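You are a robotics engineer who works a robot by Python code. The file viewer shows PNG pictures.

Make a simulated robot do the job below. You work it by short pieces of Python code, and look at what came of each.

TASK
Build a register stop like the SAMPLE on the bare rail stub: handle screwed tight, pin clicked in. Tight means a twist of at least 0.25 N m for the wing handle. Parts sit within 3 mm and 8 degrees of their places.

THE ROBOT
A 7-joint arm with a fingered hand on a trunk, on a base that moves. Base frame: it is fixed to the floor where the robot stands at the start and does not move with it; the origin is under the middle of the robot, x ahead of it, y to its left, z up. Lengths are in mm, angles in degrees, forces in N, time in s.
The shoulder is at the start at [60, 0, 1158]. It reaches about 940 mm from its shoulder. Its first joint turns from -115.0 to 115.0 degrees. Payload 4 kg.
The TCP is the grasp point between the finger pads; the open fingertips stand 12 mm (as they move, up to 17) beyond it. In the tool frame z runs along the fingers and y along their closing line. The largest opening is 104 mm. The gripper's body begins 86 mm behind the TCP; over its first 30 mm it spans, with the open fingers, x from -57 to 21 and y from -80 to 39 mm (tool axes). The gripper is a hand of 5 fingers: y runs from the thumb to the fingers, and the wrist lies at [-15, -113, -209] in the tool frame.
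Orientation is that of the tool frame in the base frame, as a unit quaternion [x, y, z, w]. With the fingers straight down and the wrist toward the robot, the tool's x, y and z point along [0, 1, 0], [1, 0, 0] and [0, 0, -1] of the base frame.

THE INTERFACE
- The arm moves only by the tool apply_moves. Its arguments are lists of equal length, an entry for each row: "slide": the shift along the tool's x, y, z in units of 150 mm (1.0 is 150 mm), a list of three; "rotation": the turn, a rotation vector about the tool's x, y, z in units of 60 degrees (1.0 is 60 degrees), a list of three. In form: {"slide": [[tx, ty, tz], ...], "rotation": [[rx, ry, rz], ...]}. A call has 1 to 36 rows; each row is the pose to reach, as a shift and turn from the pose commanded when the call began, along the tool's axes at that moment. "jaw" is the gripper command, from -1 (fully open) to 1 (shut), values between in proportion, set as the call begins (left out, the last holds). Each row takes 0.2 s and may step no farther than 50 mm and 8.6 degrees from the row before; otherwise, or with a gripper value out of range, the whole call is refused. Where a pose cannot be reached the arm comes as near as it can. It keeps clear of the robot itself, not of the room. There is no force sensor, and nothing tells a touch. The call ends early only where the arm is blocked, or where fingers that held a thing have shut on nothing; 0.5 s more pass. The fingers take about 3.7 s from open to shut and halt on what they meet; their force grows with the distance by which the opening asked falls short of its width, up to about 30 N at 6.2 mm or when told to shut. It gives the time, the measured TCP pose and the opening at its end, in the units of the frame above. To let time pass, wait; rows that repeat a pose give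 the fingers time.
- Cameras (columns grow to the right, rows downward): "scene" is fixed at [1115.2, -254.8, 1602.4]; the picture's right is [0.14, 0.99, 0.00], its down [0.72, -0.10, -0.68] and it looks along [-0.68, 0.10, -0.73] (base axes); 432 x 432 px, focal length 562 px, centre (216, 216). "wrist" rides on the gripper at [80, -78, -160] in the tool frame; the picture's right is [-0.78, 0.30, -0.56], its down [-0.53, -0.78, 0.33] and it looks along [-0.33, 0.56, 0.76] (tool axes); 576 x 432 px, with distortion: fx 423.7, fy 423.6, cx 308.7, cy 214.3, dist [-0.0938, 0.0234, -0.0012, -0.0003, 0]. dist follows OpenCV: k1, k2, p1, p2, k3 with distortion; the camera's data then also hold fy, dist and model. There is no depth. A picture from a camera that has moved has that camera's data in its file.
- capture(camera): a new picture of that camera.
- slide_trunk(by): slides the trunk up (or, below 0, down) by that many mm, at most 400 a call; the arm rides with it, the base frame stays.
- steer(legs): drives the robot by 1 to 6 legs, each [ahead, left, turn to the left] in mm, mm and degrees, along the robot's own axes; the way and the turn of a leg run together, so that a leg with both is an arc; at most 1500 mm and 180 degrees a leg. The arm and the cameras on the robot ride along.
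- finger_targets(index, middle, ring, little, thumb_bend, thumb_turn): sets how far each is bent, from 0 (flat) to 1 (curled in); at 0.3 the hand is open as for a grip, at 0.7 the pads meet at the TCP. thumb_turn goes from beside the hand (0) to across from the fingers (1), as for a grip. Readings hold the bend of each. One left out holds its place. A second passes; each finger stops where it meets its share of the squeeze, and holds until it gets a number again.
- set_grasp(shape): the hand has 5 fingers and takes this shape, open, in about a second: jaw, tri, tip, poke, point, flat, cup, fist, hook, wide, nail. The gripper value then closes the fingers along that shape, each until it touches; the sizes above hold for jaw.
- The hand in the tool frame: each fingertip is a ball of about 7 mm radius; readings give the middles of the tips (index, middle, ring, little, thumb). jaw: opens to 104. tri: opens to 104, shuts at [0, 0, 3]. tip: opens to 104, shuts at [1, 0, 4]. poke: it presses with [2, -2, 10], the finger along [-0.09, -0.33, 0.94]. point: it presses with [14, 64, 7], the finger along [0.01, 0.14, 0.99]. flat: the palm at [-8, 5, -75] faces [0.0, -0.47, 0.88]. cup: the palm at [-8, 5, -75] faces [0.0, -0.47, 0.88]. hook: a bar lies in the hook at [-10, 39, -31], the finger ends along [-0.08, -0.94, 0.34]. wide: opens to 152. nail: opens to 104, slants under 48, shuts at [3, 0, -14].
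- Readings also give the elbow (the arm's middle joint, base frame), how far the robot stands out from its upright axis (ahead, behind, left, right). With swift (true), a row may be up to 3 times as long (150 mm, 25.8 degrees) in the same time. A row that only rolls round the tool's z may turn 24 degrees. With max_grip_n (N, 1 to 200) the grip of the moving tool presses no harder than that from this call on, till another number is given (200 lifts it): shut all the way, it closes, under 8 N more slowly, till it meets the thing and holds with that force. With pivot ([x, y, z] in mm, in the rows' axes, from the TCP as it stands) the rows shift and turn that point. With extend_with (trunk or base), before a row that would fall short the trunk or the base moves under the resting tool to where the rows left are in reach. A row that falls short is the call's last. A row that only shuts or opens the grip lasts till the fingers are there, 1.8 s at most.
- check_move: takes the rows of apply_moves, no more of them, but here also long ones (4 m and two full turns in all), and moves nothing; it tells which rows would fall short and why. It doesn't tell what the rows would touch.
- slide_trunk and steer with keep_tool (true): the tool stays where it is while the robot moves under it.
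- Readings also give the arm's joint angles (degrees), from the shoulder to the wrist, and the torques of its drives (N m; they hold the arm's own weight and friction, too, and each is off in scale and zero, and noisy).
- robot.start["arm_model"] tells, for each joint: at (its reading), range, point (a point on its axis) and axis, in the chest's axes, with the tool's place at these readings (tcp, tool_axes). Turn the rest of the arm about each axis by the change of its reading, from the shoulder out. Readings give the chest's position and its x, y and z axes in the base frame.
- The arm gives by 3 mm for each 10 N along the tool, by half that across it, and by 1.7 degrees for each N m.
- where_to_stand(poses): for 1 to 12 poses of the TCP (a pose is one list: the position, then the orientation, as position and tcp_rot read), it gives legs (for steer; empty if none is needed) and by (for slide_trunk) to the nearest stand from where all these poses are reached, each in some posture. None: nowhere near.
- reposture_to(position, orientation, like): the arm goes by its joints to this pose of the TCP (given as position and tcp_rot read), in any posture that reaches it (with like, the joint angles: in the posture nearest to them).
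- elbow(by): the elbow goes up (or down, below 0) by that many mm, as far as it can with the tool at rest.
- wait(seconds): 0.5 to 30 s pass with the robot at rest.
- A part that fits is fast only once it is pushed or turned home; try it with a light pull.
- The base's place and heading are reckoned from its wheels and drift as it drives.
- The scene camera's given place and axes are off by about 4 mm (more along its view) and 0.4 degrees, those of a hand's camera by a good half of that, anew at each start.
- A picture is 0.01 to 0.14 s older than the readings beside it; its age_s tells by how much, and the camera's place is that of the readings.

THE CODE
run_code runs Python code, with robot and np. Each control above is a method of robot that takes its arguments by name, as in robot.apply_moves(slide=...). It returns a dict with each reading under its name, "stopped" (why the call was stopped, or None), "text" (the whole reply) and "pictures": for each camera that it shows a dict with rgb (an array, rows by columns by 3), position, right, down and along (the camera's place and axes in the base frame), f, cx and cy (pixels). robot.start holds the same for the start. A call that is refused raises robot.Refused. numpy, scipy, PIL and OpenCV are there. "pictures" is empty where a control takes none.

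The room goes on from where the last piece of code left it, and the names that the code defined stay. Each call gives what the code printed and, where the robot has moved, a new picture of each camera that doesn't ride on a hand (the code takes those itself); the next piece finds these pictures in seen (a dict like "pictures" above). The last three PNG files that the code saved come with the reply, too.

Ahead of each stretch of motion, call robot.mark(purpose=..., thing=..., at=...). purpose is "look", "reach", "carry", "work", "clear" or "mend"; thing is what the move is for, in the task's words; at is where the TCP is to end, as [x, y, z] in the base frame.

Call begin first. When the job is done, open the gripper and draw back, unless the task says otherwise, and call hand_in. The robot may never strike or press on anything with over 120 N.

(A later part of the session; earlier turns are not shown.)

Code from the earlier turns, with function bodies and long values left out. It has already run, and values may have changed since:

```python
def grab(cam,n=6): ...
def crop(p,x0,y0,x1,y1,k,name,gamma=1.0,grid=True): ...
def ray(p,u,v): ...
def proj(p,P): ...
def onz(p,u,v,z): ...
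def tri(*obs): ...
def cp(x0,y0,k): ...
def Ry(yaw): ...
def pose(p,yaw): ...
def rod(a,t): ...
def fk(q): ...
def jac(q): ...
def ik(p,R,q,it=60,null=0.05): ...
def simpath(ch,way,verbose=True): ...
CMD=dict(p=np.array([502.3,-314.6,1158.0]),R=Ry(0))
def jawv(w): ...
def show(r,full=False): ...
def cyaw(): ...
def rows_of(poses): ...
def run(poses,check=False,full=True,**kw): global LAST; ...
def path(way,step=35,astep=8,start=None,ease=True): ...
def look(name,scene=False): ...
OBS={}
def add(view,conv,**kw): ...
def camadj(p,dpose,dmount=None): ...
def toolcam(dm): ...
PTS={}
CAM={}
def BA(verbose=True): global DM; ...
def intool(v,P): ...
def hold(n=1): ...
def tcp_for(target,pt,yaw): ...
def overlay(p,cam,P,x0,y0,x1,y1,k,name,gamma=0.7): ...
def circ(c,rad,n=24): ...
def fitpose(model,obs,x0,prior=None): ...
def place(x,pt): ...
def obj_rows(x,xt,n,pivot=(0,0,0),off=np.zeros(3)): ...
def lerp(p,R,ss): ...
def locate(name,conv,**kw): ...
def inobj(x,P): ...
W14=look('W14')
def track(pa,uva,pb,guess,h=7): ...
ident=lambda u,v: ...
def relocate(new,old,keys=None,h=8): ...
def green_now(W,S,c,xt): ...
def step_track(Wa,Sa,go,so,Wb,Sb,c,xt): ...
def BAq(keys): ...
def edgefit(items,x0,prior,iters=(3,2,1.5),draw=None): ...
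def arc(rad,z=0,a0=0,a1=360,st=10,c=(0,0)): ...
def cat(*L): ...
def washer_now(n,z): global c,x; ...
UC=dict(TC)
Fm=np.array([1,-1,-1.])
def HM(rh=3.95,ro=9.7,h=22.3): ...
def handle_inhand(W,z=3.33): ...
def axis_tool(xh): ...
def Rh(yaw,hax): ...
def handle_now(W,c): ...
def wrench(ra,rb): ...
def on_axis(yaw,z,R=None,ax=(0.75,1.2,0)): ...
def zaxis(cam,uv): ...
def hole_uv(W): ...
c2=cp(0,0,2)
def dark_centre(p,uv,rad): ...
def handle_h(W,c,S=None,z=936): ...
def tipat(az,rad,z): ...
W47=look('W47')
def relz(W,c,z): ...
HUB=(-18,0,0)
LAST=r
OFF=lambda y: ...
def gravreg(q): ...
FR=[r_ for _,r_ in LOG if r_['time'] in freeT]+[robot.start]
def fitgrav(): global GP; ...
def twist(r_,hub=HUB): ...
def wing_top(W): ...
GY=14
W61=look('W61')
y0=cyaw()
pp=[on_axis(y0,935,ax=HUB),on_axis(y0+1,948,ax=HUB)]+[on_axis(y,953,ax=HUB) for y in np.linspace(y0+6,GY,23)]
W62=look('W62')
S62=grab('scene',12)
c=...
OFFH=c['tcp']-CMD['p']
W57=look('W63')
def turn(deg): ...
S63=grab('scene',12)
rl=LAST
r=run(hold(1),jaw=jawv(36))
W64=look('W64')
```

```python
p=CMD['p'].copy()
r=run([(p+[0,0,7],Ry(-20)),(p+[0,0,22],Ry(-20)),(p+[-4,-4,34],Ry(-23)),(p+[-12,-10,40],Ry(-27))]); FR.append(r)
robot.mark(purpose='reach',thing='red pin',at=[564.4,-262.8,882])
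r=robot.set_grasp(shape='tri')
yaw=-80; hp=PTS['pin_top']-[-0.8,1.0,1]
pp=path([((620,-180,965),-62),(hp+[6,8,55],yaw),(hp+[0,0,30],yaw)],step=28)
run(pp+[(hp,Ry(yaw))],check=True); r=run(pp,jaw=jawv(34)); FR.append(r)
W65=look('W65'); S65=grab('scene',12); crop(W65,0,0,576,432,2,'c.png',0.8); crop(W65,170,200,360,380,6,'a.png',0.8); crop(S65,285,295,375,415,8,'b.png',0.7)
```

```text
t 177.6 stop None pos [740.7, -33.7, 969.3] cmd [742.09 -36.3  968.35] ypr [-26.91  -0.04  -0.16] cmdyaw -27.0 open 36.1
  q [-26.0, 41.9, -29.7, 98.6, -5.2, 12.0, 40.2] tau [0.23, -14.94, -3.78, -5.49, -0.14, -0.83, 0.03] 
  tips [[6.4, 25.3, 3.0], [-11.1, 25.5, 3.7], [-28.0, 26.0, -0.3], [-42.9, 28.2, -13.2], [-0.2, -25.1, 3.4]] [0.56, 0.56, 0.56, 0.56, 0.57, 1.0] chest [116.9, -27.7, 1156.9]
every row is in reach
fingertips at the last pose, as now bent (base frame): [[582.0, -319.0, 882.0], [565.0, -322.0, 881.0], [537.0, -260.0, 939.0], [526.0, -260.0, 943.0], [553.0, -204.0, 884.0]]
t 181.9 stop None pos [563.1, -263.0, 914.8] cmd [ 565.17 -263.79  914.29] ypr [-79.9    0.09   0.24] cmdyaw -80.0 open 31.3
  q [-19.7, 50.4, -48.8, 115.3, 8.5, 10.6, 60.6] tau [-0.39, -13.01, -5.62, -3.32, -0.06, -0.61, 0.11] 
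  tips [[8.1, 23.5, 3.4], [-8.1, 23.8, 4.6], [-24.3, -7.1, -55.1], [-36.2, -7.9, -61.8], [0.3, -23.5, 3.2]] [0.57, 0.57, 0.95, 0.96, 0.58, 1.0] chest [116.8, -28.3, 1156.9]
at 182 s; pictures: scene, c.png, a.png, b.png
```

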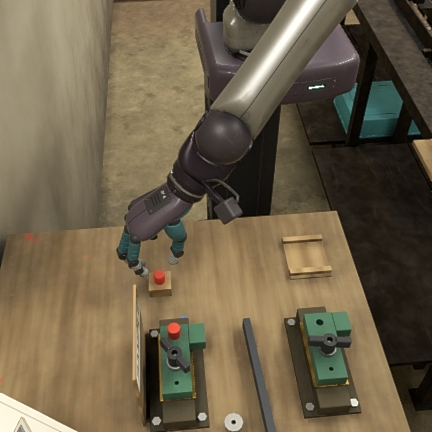

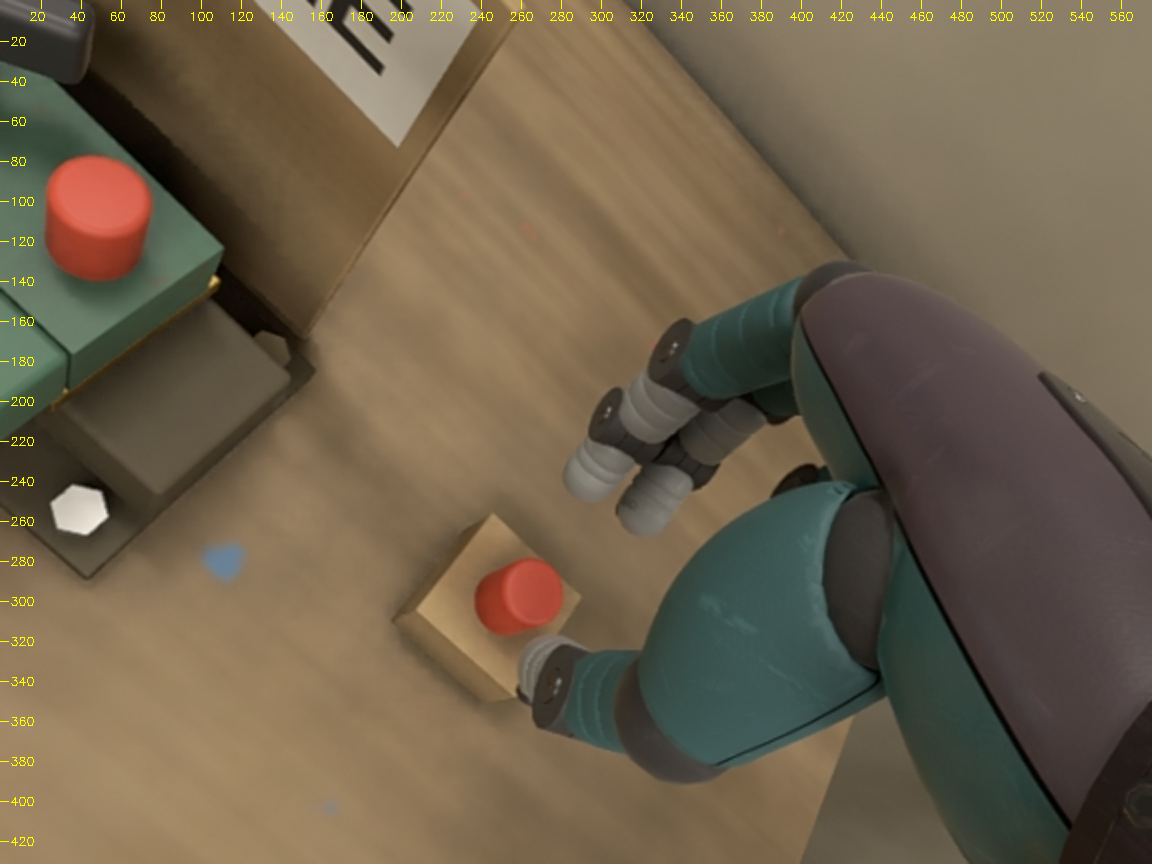

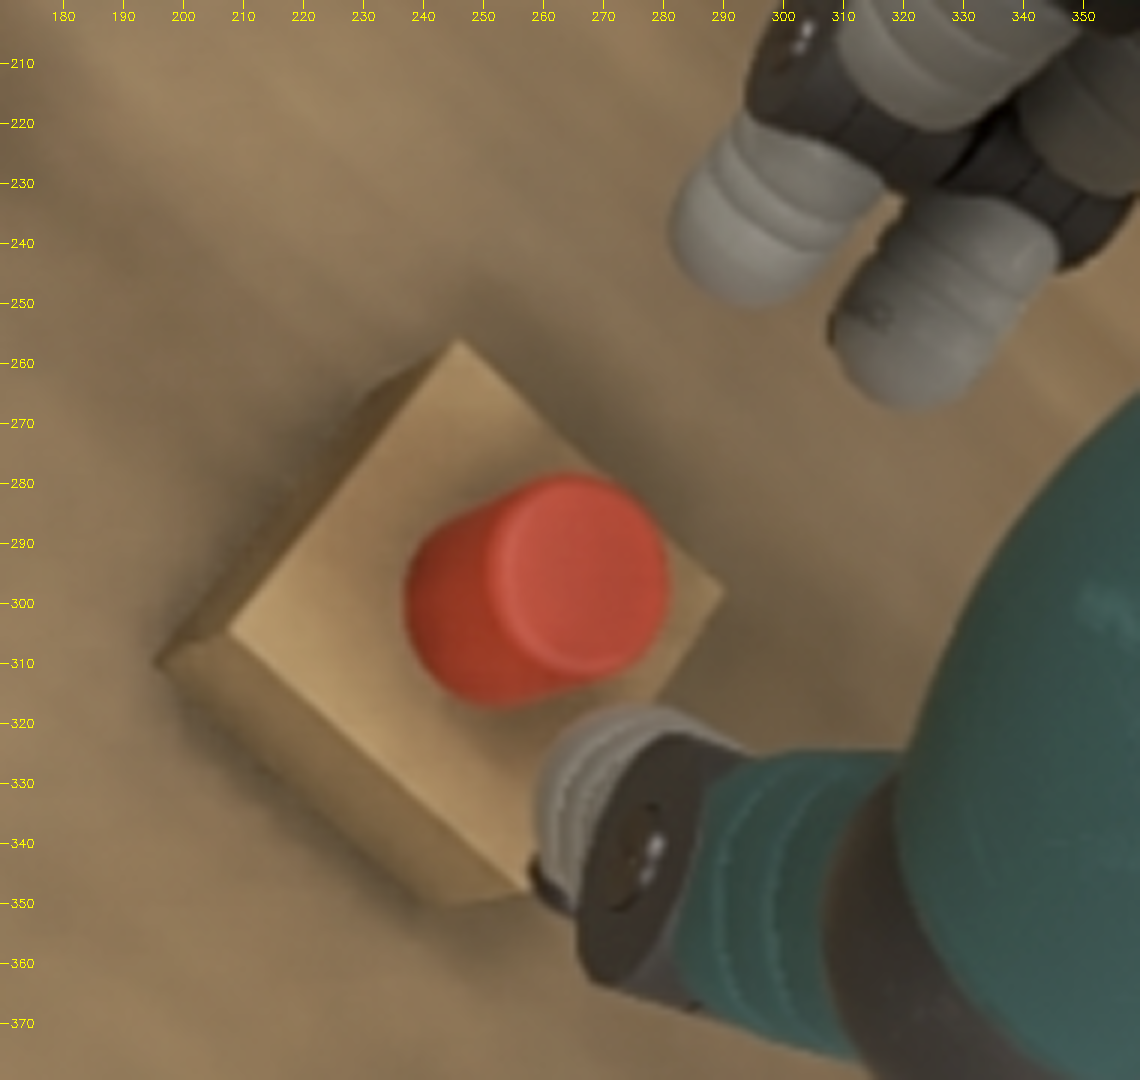

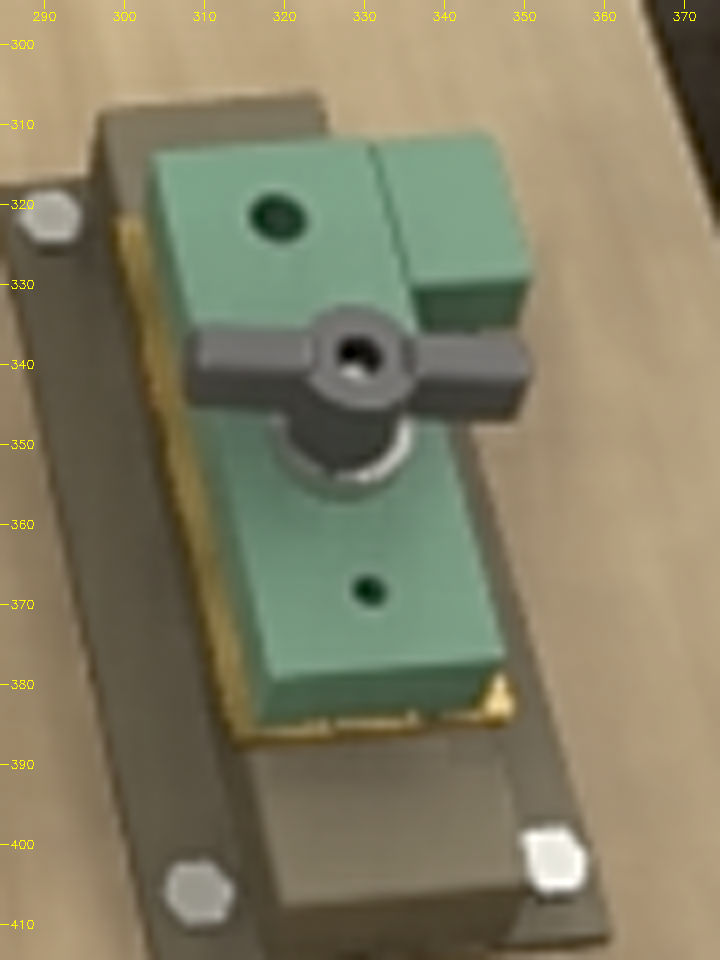

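```python
c65=cp(170,200,6)
add('W65',c65,pb4=(458,336),pb3=(227,630),pb1=(727,591),pin_top=(580,573))
add('W65',c2,S_b4=(80,510),blue=(224,561),S_pin=(99,196))
for k in OBS:
    for v in ('W39','W40','W41','W42','W43','W45','W48','W50','W56','W49','W21','W22'): OBS[k].pop(v,None)
BAq(['pin_top','pb1','pb3','S_pin','S_small','G_big','G_small','stud']); c=CAM['W65']; TC=toolcam(DM)
for k in('position','right','down','along'): UC[k]=TC[k]*Fm
pt=intool('W65',PTS['pin_top']); print(pt, onz(TC,*c65(580,573),pt[2]))
p=CMD['p']+CMD['R'].apply(pt-[0.3,0.8,-3.8])
r=run(lerp(p,CMD['R'],[0.15,0.5,0.85,1])); FR.append(r)
W66=look('W66')
r=run(hold(1),jaw=1,max_grip_n=15)
W67=look('W67'); crop(W66,240,220,360,340,8,'a.png',0.7); crop(W67,240,220,360,340,8,'b.png',0.7)
```

```text
scene [ 2.19  4.26 -1.57 -0.14  0.07 -0.23] mount [-1.69 -2.91 -0.99  0.11 -0.18 -0.02]
W65 [ 0.16  0.09 -0.29  0.   -0.05 -0.08] tcp-cmd [-0.94  0.62  0.58] rms 0.18
pin_top [ 564.51 -262.85  885.19] 5 0.35
pb1 [ 545.61 -279.43  868.66] 5 0.38
pb3 [ 583.45 -245.97  868.43] 5 0.56
S_pin [ 689.12 -249.18  920.93] 7 0.41
S_small [ 763.17 -253.45  903.7 ] 3 0.13
stud [746.04 -42.53 923.61] 7 0.24
G_big [699.92 -39.59 903.32] 6 0.29
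G_small [773.67 -44.27 903.51] 6 0.41
[ 0.25 -0.22 29.67] [ 0.34 -0.1  29.67]
t 183.0 stop None pos [562.1, -262.5, 880.6] cmd [ 564.94 -262.79  880.81] ypr [-79.9    0.1    0.12] cmdyaw -80.0 open 31.3
  q [-17.8, 55.3, -45.6, 114.6, 10.4, 6.9, 61.9] tau [-0.21, -13.58, -5.66, -3.04, -0.01, -0.59, 0.1] 
  tips [[8.1, 23.5, 3.4], [-8.1, 23.8, 4.6], [-24.3, -7.1, -55.1], [-36.2, -7.9, -61.8], [0.3, -23.5, 3.2]] [0.57, 0.57, 0.95, 0.96, 0.58, 1.0] chest [116.9, -28.3, 1156.9]
t 184.4 stop None pos [562.4, -262.9, 882.4] cmd [ 564.94 -262.79  880.81] ypr [-80.13  -0.01   0.11] cmdyaw -80.0 open 19.5
  q [-18.0, 55.4, -45.8, 114.6, 10.5, 7.0, 62.0] tau [-1.66, -13.39, -4.44, -2.71, -0.06, -0.44, 0.05] 
  tips [[9.3, 21.4, 4.4], [-8.6, 15.4, 1.6], [-25.7, -7.1, -59.6], [-36.5, -6.1, -65.8], [1.4, -10.9, 1.1]] [0.58, 0.65, 0.98, 0.99, 0.64, 1.0] chest [116.4, -29.4, 1158.0]
at 184 s; pictures: scene, a.png, b.png
```

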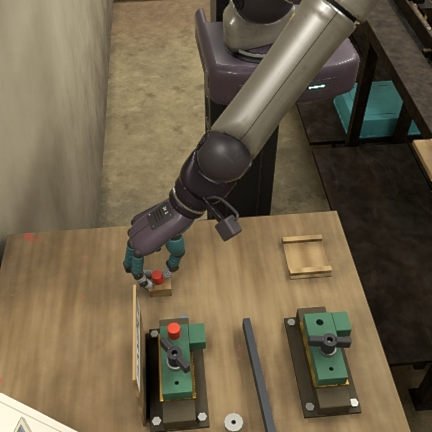

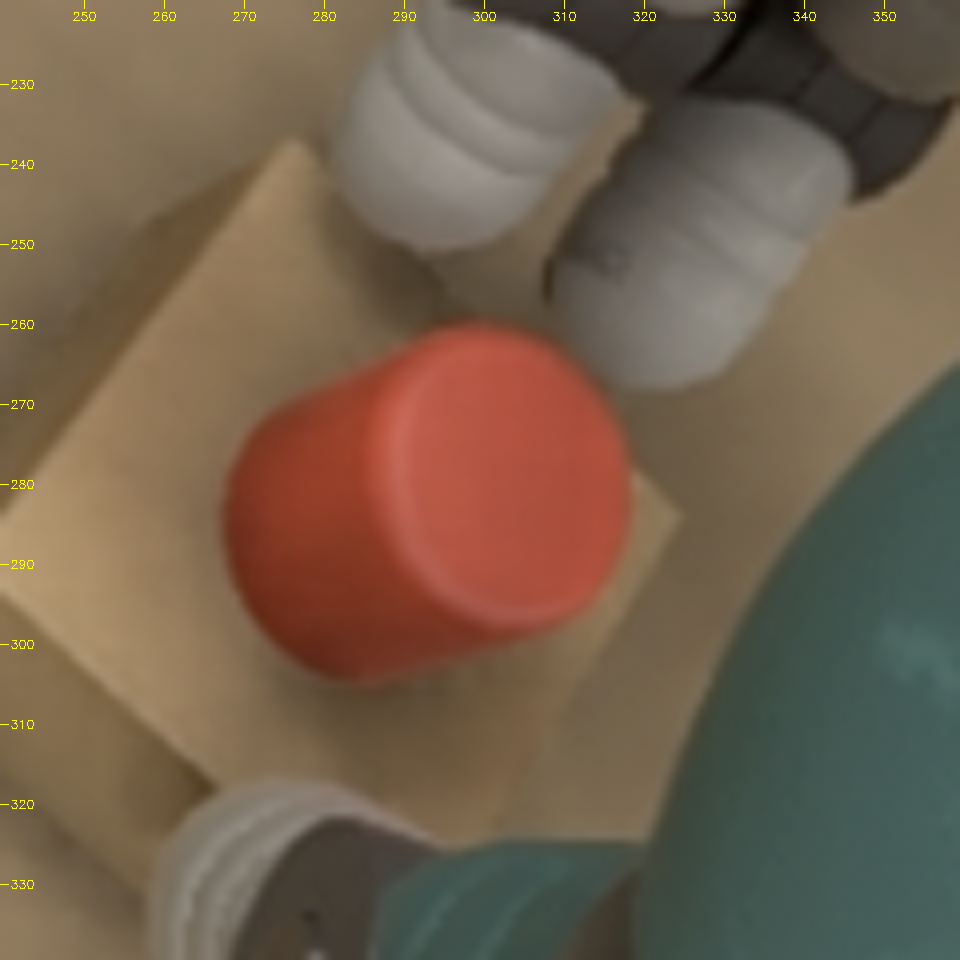

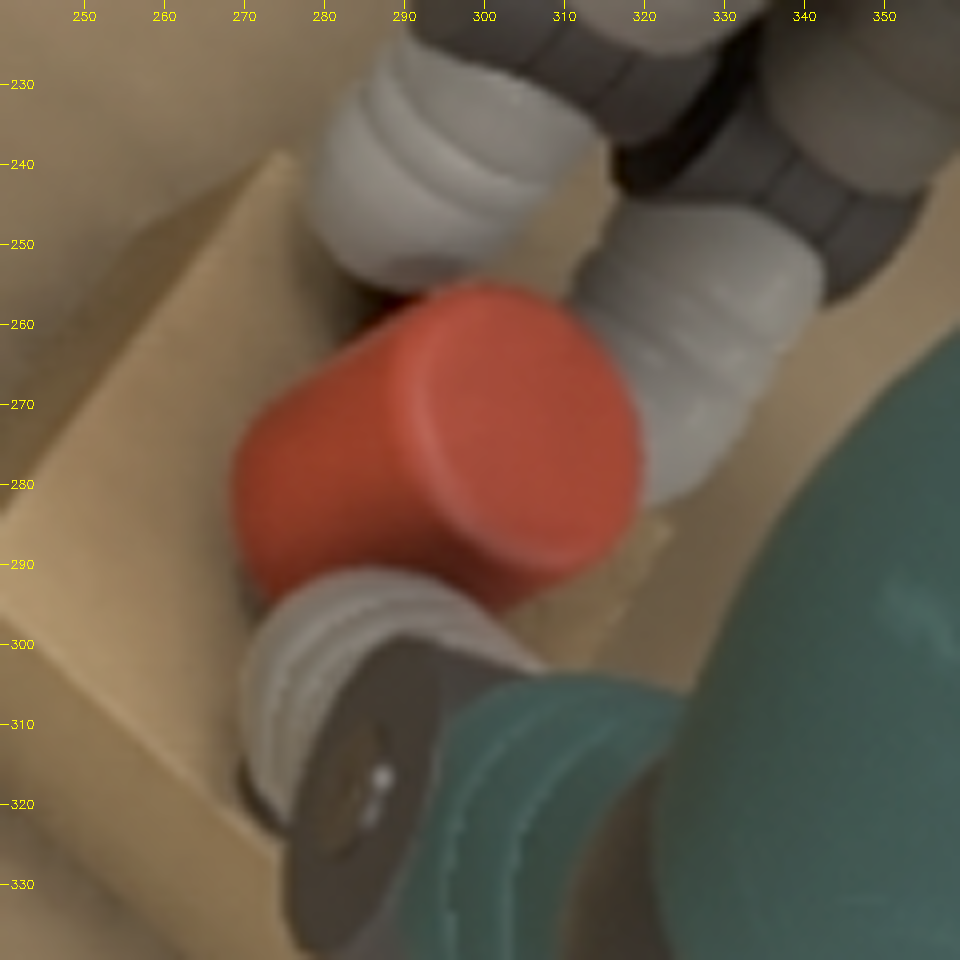

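```python
robot.mark(purpose='mend',thing='red pin',at=[564.4,-262.8,883.5])
twist(LAST,(0,0,0))
r=run(lerp(CMD['p']+[0,0,2.2],CMD['R'],[0,0,0.5,1]),jaw=jawv(27))
W68=look('W68'); crop(W68,240,220,360,340,8,'a.png',0.7)
```

```text
d [-1.38  0.35  1.45  0.09 -0.    0.14 -0.02] wrench [ 0.33  2.68 -1.39 -0.01 -0.    0.02] sd [0.54 0.78 1.34 0.08 0.08 0.06]
t 186.2 stop None pos [562.6, -260.6, 882.9] cmd [ 564.94 -262.79  883.01] ypr [-79.9    0.1    0.12] cmdyaw -80.0 open 26.6
  q [-18.1, 55.0, -45.8, 114.7, 10.4, 7.1, 61.8] tau [-0.01, -14.18, -5.91, -2.59, -0.12, -0.51, 0.04] 
  tips [[9.1, 19.9, 4.1], [-8.8, 21.0, 3.6], [-25.1, -6.6, -55.1], [-36.3, -9.1, -62.0], [-0.9, -22.2, 2.4]] [0.6, 0.6, 0.95, 0.96, 0.6, 1.0] chest [116.5, -29.1, 1158.0]
at 186 s; pictures: scene, a.png
```

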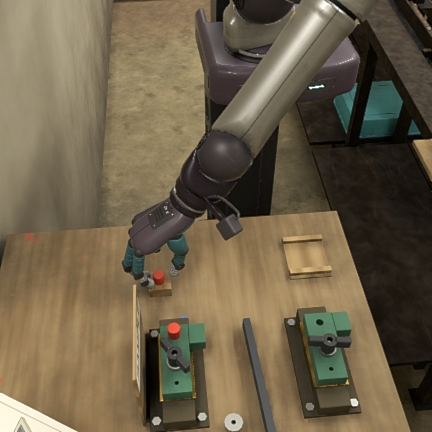

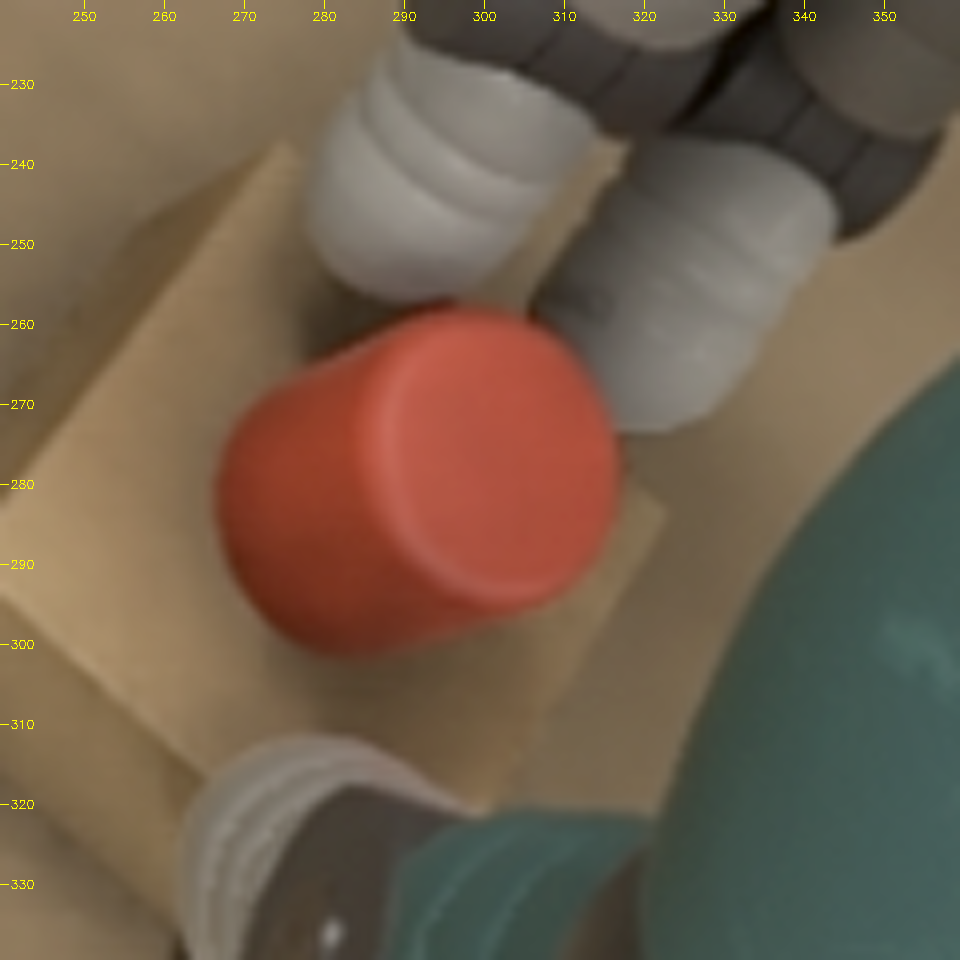

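```python
r=run(lerp(CMD['p']+CMD['R'].apply([0.3,1.0,0]),CMD['R'],[1,1,1,1,1,1]),jaw=1,max_grip_n=15)
W69=look('W69'); crop(W69,240,220,360,340,8,'a.png',0.7); twist(r,(0,0,0))
```

```text
t 187.9 stop None pos [564.4, -261.9, 883.8] cmd [ 565.41 -263.72  883.01] ypr [-79.9    0.1    0.12] cmdyaw -80.0 open 8.8
  q [-17.8, 55.1, -45.7, 114.5, 10.3, 7.1, 61.7] tau [-0.13, -13.9, -5.92, -2.73, -0.11, -0.53, 0.07] 
  tips [[10.6, 8.8, 4.0], [-7.7, 10.0, 3.5], [-25.4, -7.1, -61.9], [-36.8, -7.8, -68.2], [-0.6, -14.4, 3.1]] [0.68, 0.69, 0.99, 1.0, 0.65, 1.0] chest [116.5, -29.1, 1158.0]
d [ 0.15 -0.16 -0.05  0.12 -0.05  0.05  0.  ] wrench [-0.33  0.04  0.47  0.    0.   -0.01] sd [0.54 0.78 1.34 0.08 0.08 0.06]
at 188 s; pictures: scene, a.png
```

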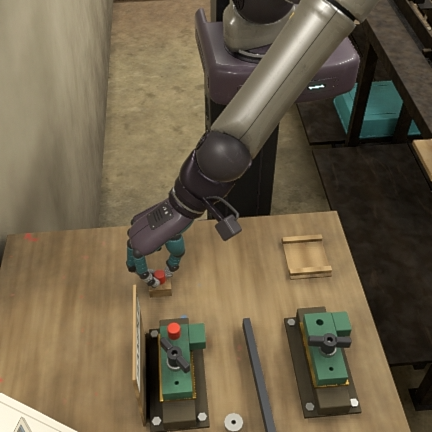

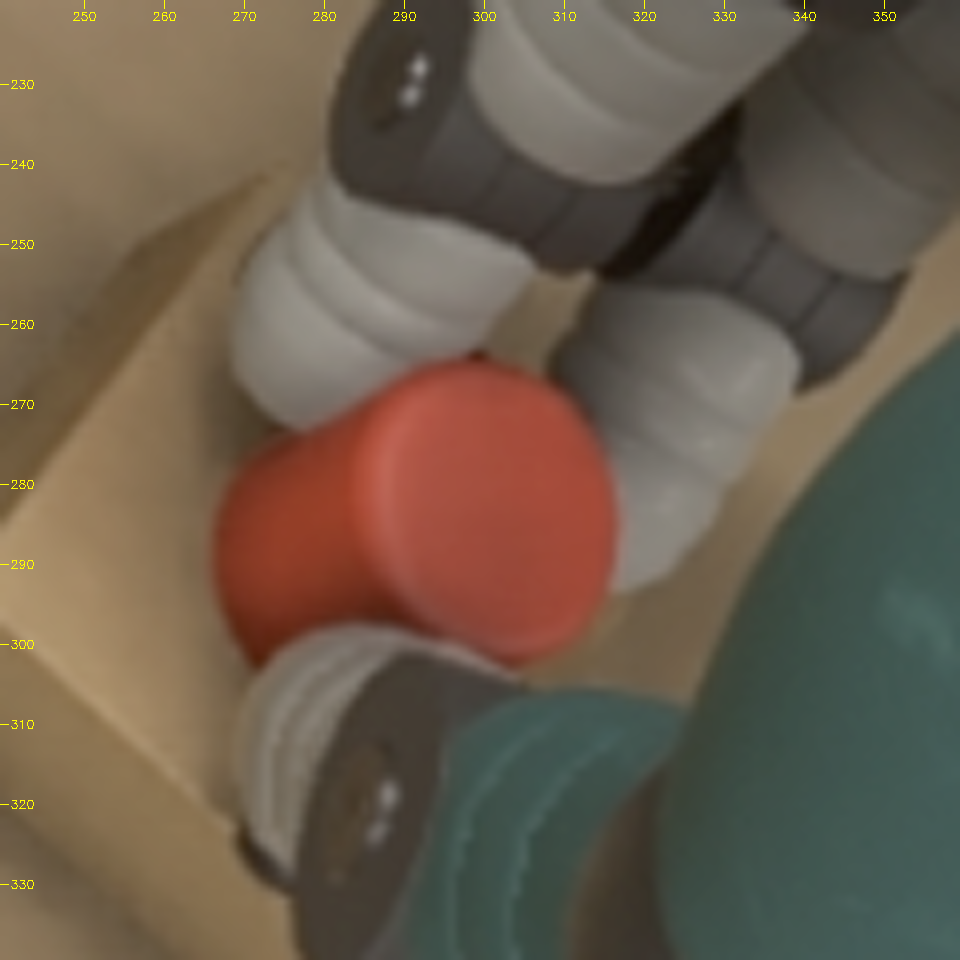

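```python
robot.mark(purpose='carry',thing='red pin',at=[699.9,-39.6,919.5])
p=CMD['p'].copy()
r=run([(p+[0,0,d],CMD['R']) for d in (3,9,17,27,40)])
W70=look('W70'); S70=grab('scene',12); crop(W70,0,0,576,432,2,'c.png',0.8); crop(W70,220,230,340,350,8,'a.png',0.7); crop(S70,130,240,190,305,15,'b.png',0.7)
```

```text
t 189.4 stop None pos [562.9, -263.1, 923.5] cmd [ 565.41 -263.72  923.01] ypr [-79.9    0.1    0.12] cmdyaw -80.0 open 8.2
  q [-20.5, 49.3, -49.8, 115.4, 8.6, 11.8, 59.9] tau [0.16, -13.29, -5.73, -3.24, -0.22, -0.66, 0.03] 
  tips [[8.7, 9.9, 3.6], [-8.7, 9.3, 3.6], [-25.1, -4.5, -64.5], [-36.5, -4.8, -71.3], [-0.2, -14.0, 3.8]] [0.67, 0.68, 1.0, 1.0, 0.65, 1.0] chest [116.3, -29.1, 1158.0]
at 189 s; pictures: scene, c.png, a.png, b.png
```

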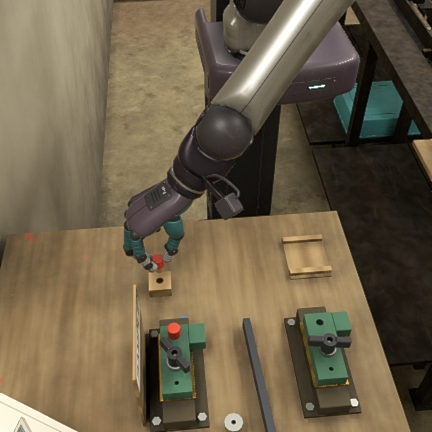

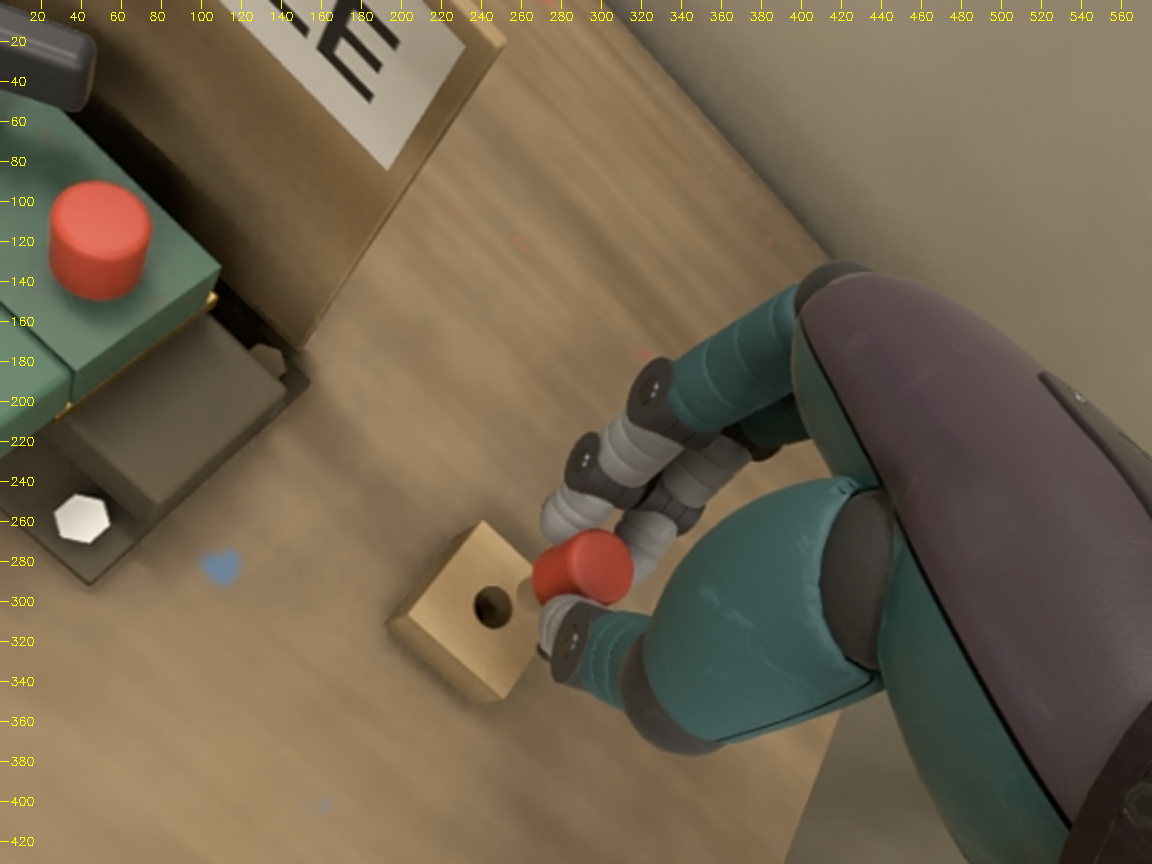

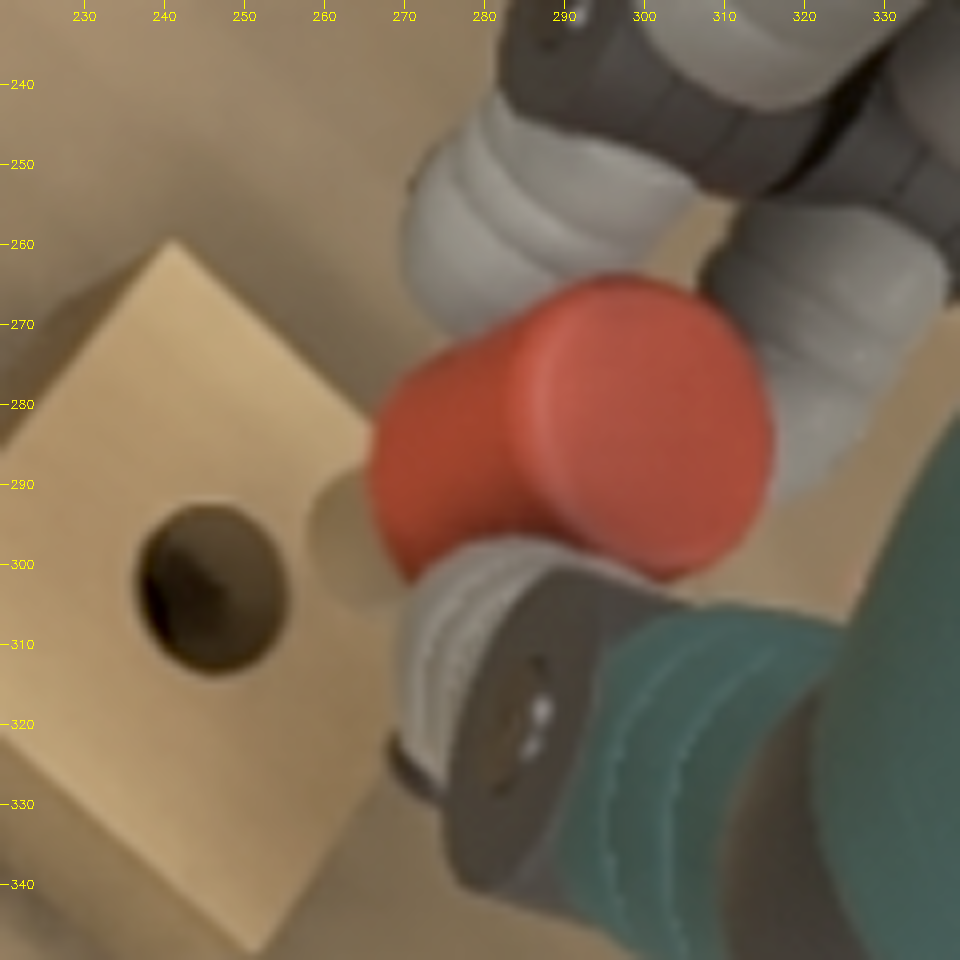

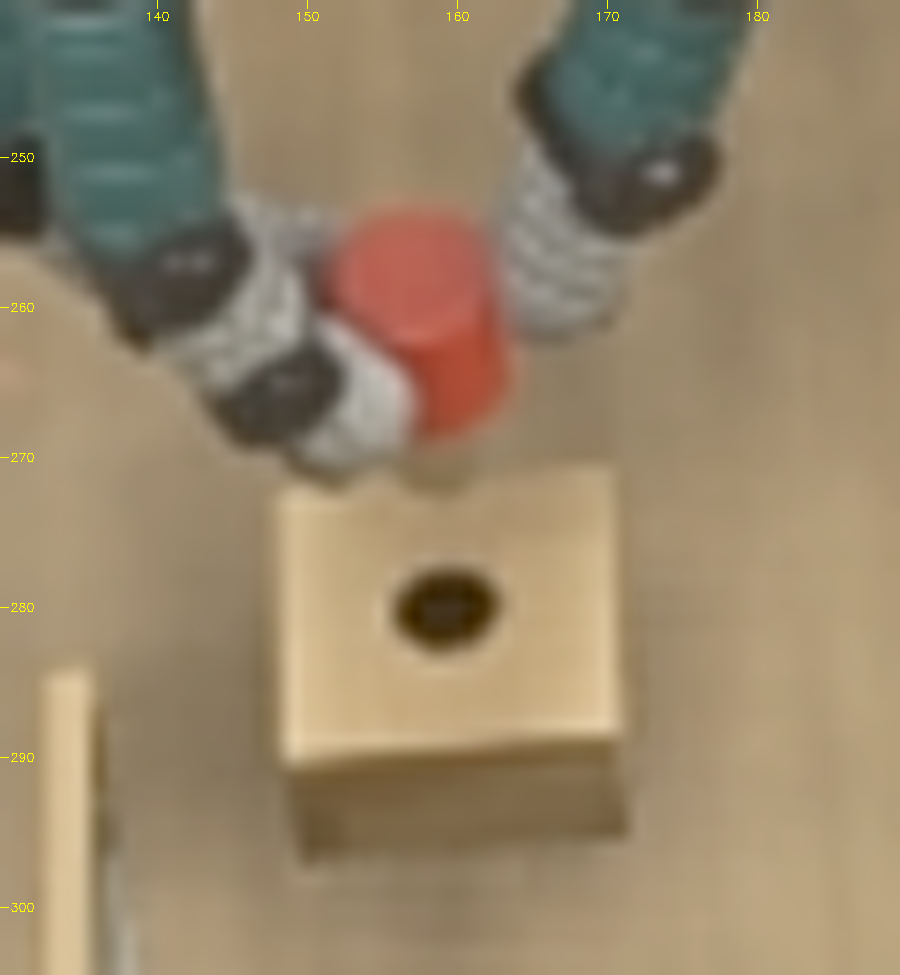

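```python
c70=cp(220,230,8)
c=locate('W70',ident,pb4=c70(173,236),pb2=c70(255,957),S_b4=c2(82.5,518.5),blue=c2(222,567),S_pin=c2(101,220))
P,e=tri((c,*c70(646,427)),(CAM['S'],*cp(130,240,15)(411,272))); print(P,e,intool('W70',P))
PM=cat(arc(8.75,-0.5,-205,-55,6),arc(8.75,-16.6,-35,70,6))
x66=edgefit([(W66,UC,*PM)],[0.3,-0.8,3.8,0,0,0],[2,2,.005,.005,5,5])
pz=-intool('W70',P)[2]
x70=edgefit([(W70,UC,*PM)],np.r_[intool('W70',P)*Fm,0,0,0],[2,2,.005,.005,5,5])
xx=x70.copy(); xx[4:]-=x66[4:]
overlay(W70,UC,np.vstack([place(x70,PM[0]),place(xx,arc(5,-32,-40,130)[0])]),240,250,330,320,12,'a.png',0.7)
w_=lambda Q:c['tcp']+(Q*Fm)@c['Rt'].T
overlay(S70,CAM['S'],w_(np.vstack([place(xx,arc(8.75,-0.5,st=20)[0]),place(xx,arc(8.75,-16.6,-90,90,20)[0]),place(xx,arc(5,-32,-90,90,30)[0])])),145,248,175,278,28,'b.png',0.7)
print(edgefit([(W47,CAM['W47'],*arc(5.5,0))],np.r_[PTS['G_big'],0,0,0],[2,2,.005,.005,.005,.005])); overlay(W47,CAM['W47'],circ(PTS['G_big'],5.5),110,235,156,277,16,'c.png')
```

```text
W70 d [ 0.49 -0.63 -0.17  0.07 -0.04 -0.01] tcp [ 564.88 -262.61  923.16] tcp-cmd [-0.54  1.12  0.15] res 0.33
[ 564.97 -262.24  926.04] [0.24, 0.24] [ 0.17 -0.35 -2.88]
edgefit [-0.35 -1.78  3.8   0.   -4.73  3.89] sd [0.19 0.21 0.01 0.01 1.11 1.57] n [43] rms 0.31
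edgefit [-0.18 -0.59  2.88  0.   -2.84  6.87] sd [0.17 0.22 0.01 0.   1.03 1.64] n [42] rms 0.29
edgefit [699.94 -39.54 903.32  -0.     0.    -0.  ] sd [0.05 0.05 0.01 0.   0.01 0.01] n [36] rms 0.19
[699.94 -39.54 903.32  -0.     0.    -0.  ]
at 189 s; pictures: a.png, b.png, c.png
```

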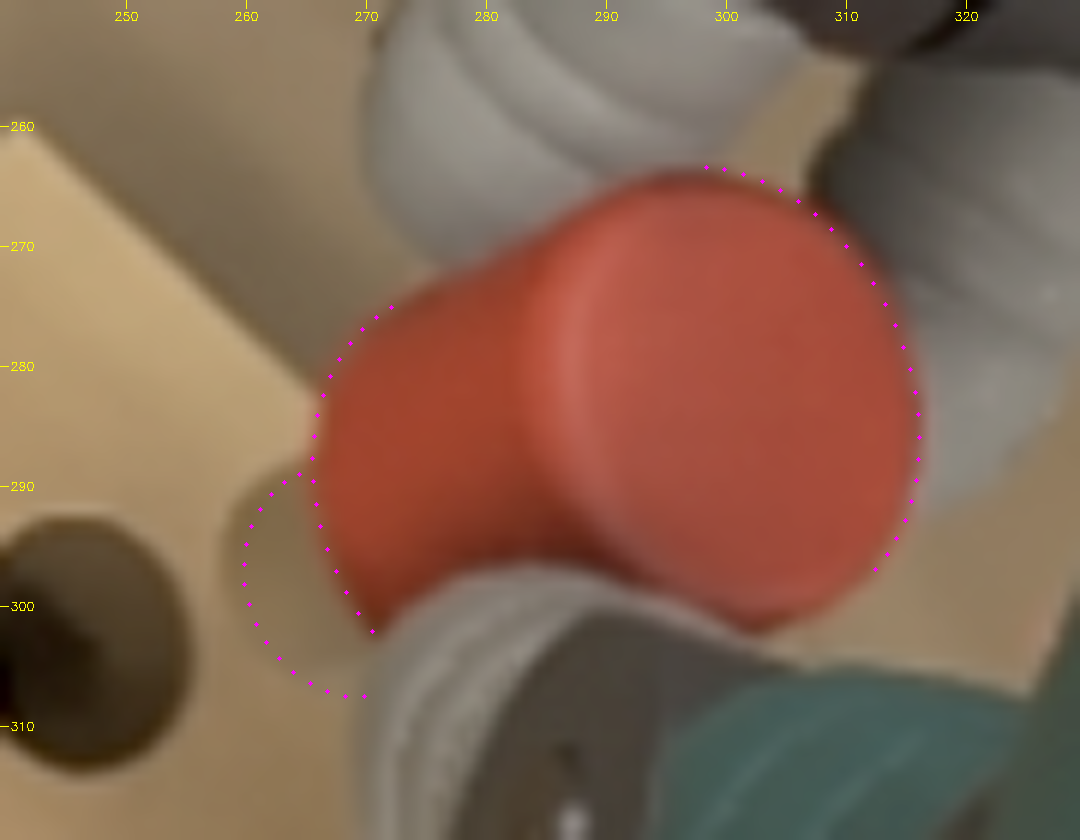

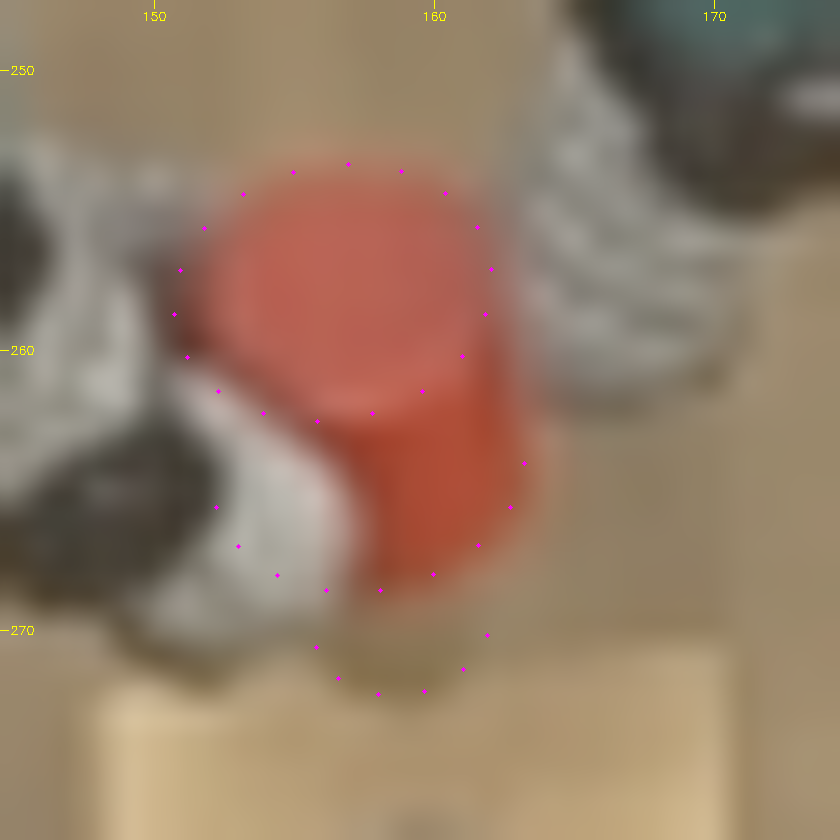

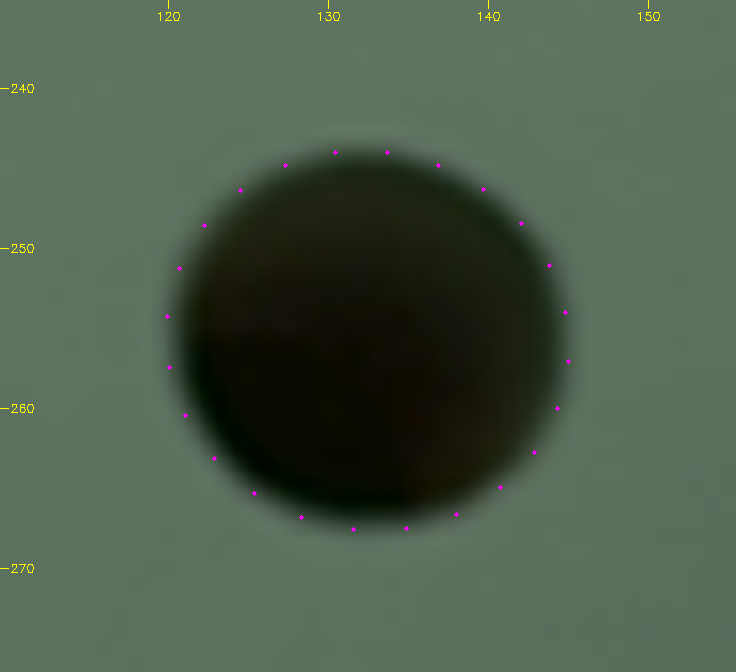

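```python
yaw=-80
pc=tcp_for(PTS['G_big']+[0,0,6+33],[0.17,-0.35,-2.9],yaw)-np.array([-1.2,1.3,0.8]); print(pc)
pp=path([((580,-230,950),yaw),((640,-110,965),yaw),(pc+[-8,-10,16],yaw),(pc,yaw)],step=30)
run(pp,check=True); r=run(pp); FR.append(r)
W71=look('W71'); S71=grab('scene',12); crop(W71,0,0,576,432,2,'c.png',0.8); crop(W71,220,240,340,350,9,'a.png',0.7); crop(S71,295,285,355,345,15,'b.png',0.7)
```

```text
[701.01 -41.27 938.62]
every row is in reach
fingertips at the last pose, as now bent (base frame): [[709.0, -48.0, 935.0], [691.0, -51.0, 935.0], [673.0, -39.0, 1004.0], [661.0, -41.0, 1010.0], [696.0, -26.0, 936.0]]
t 192.1 stop None pos [697.9, -37.7, 940.0] cmd [701.01 -41.27 938.62] ypr [-79.9   0.    0. ] cmdyaw -80.0 open 7.4
  q [-45.9, 60.7, -53.8, 89.9, 11.1, 45.4, 83.8] tau [-0.15, -16.28, -6.87, -4.22, -0.51, -0.32, 0.11] 
  tips [[9.0, 9.9, 5.4], [-8.7, 9.3, 3.6], [-25.5, -3.7, -66.0], [-36.5, -4.8, -71.3], [-0.2, -14.0, 3.8]] [0.67, 0.68, 1.0, 1.0, 0.66, 1.0] chest [117.2, -26.9, 1159.3]
at 192 s; pictures: scene, c.png, a.png, b.png
```

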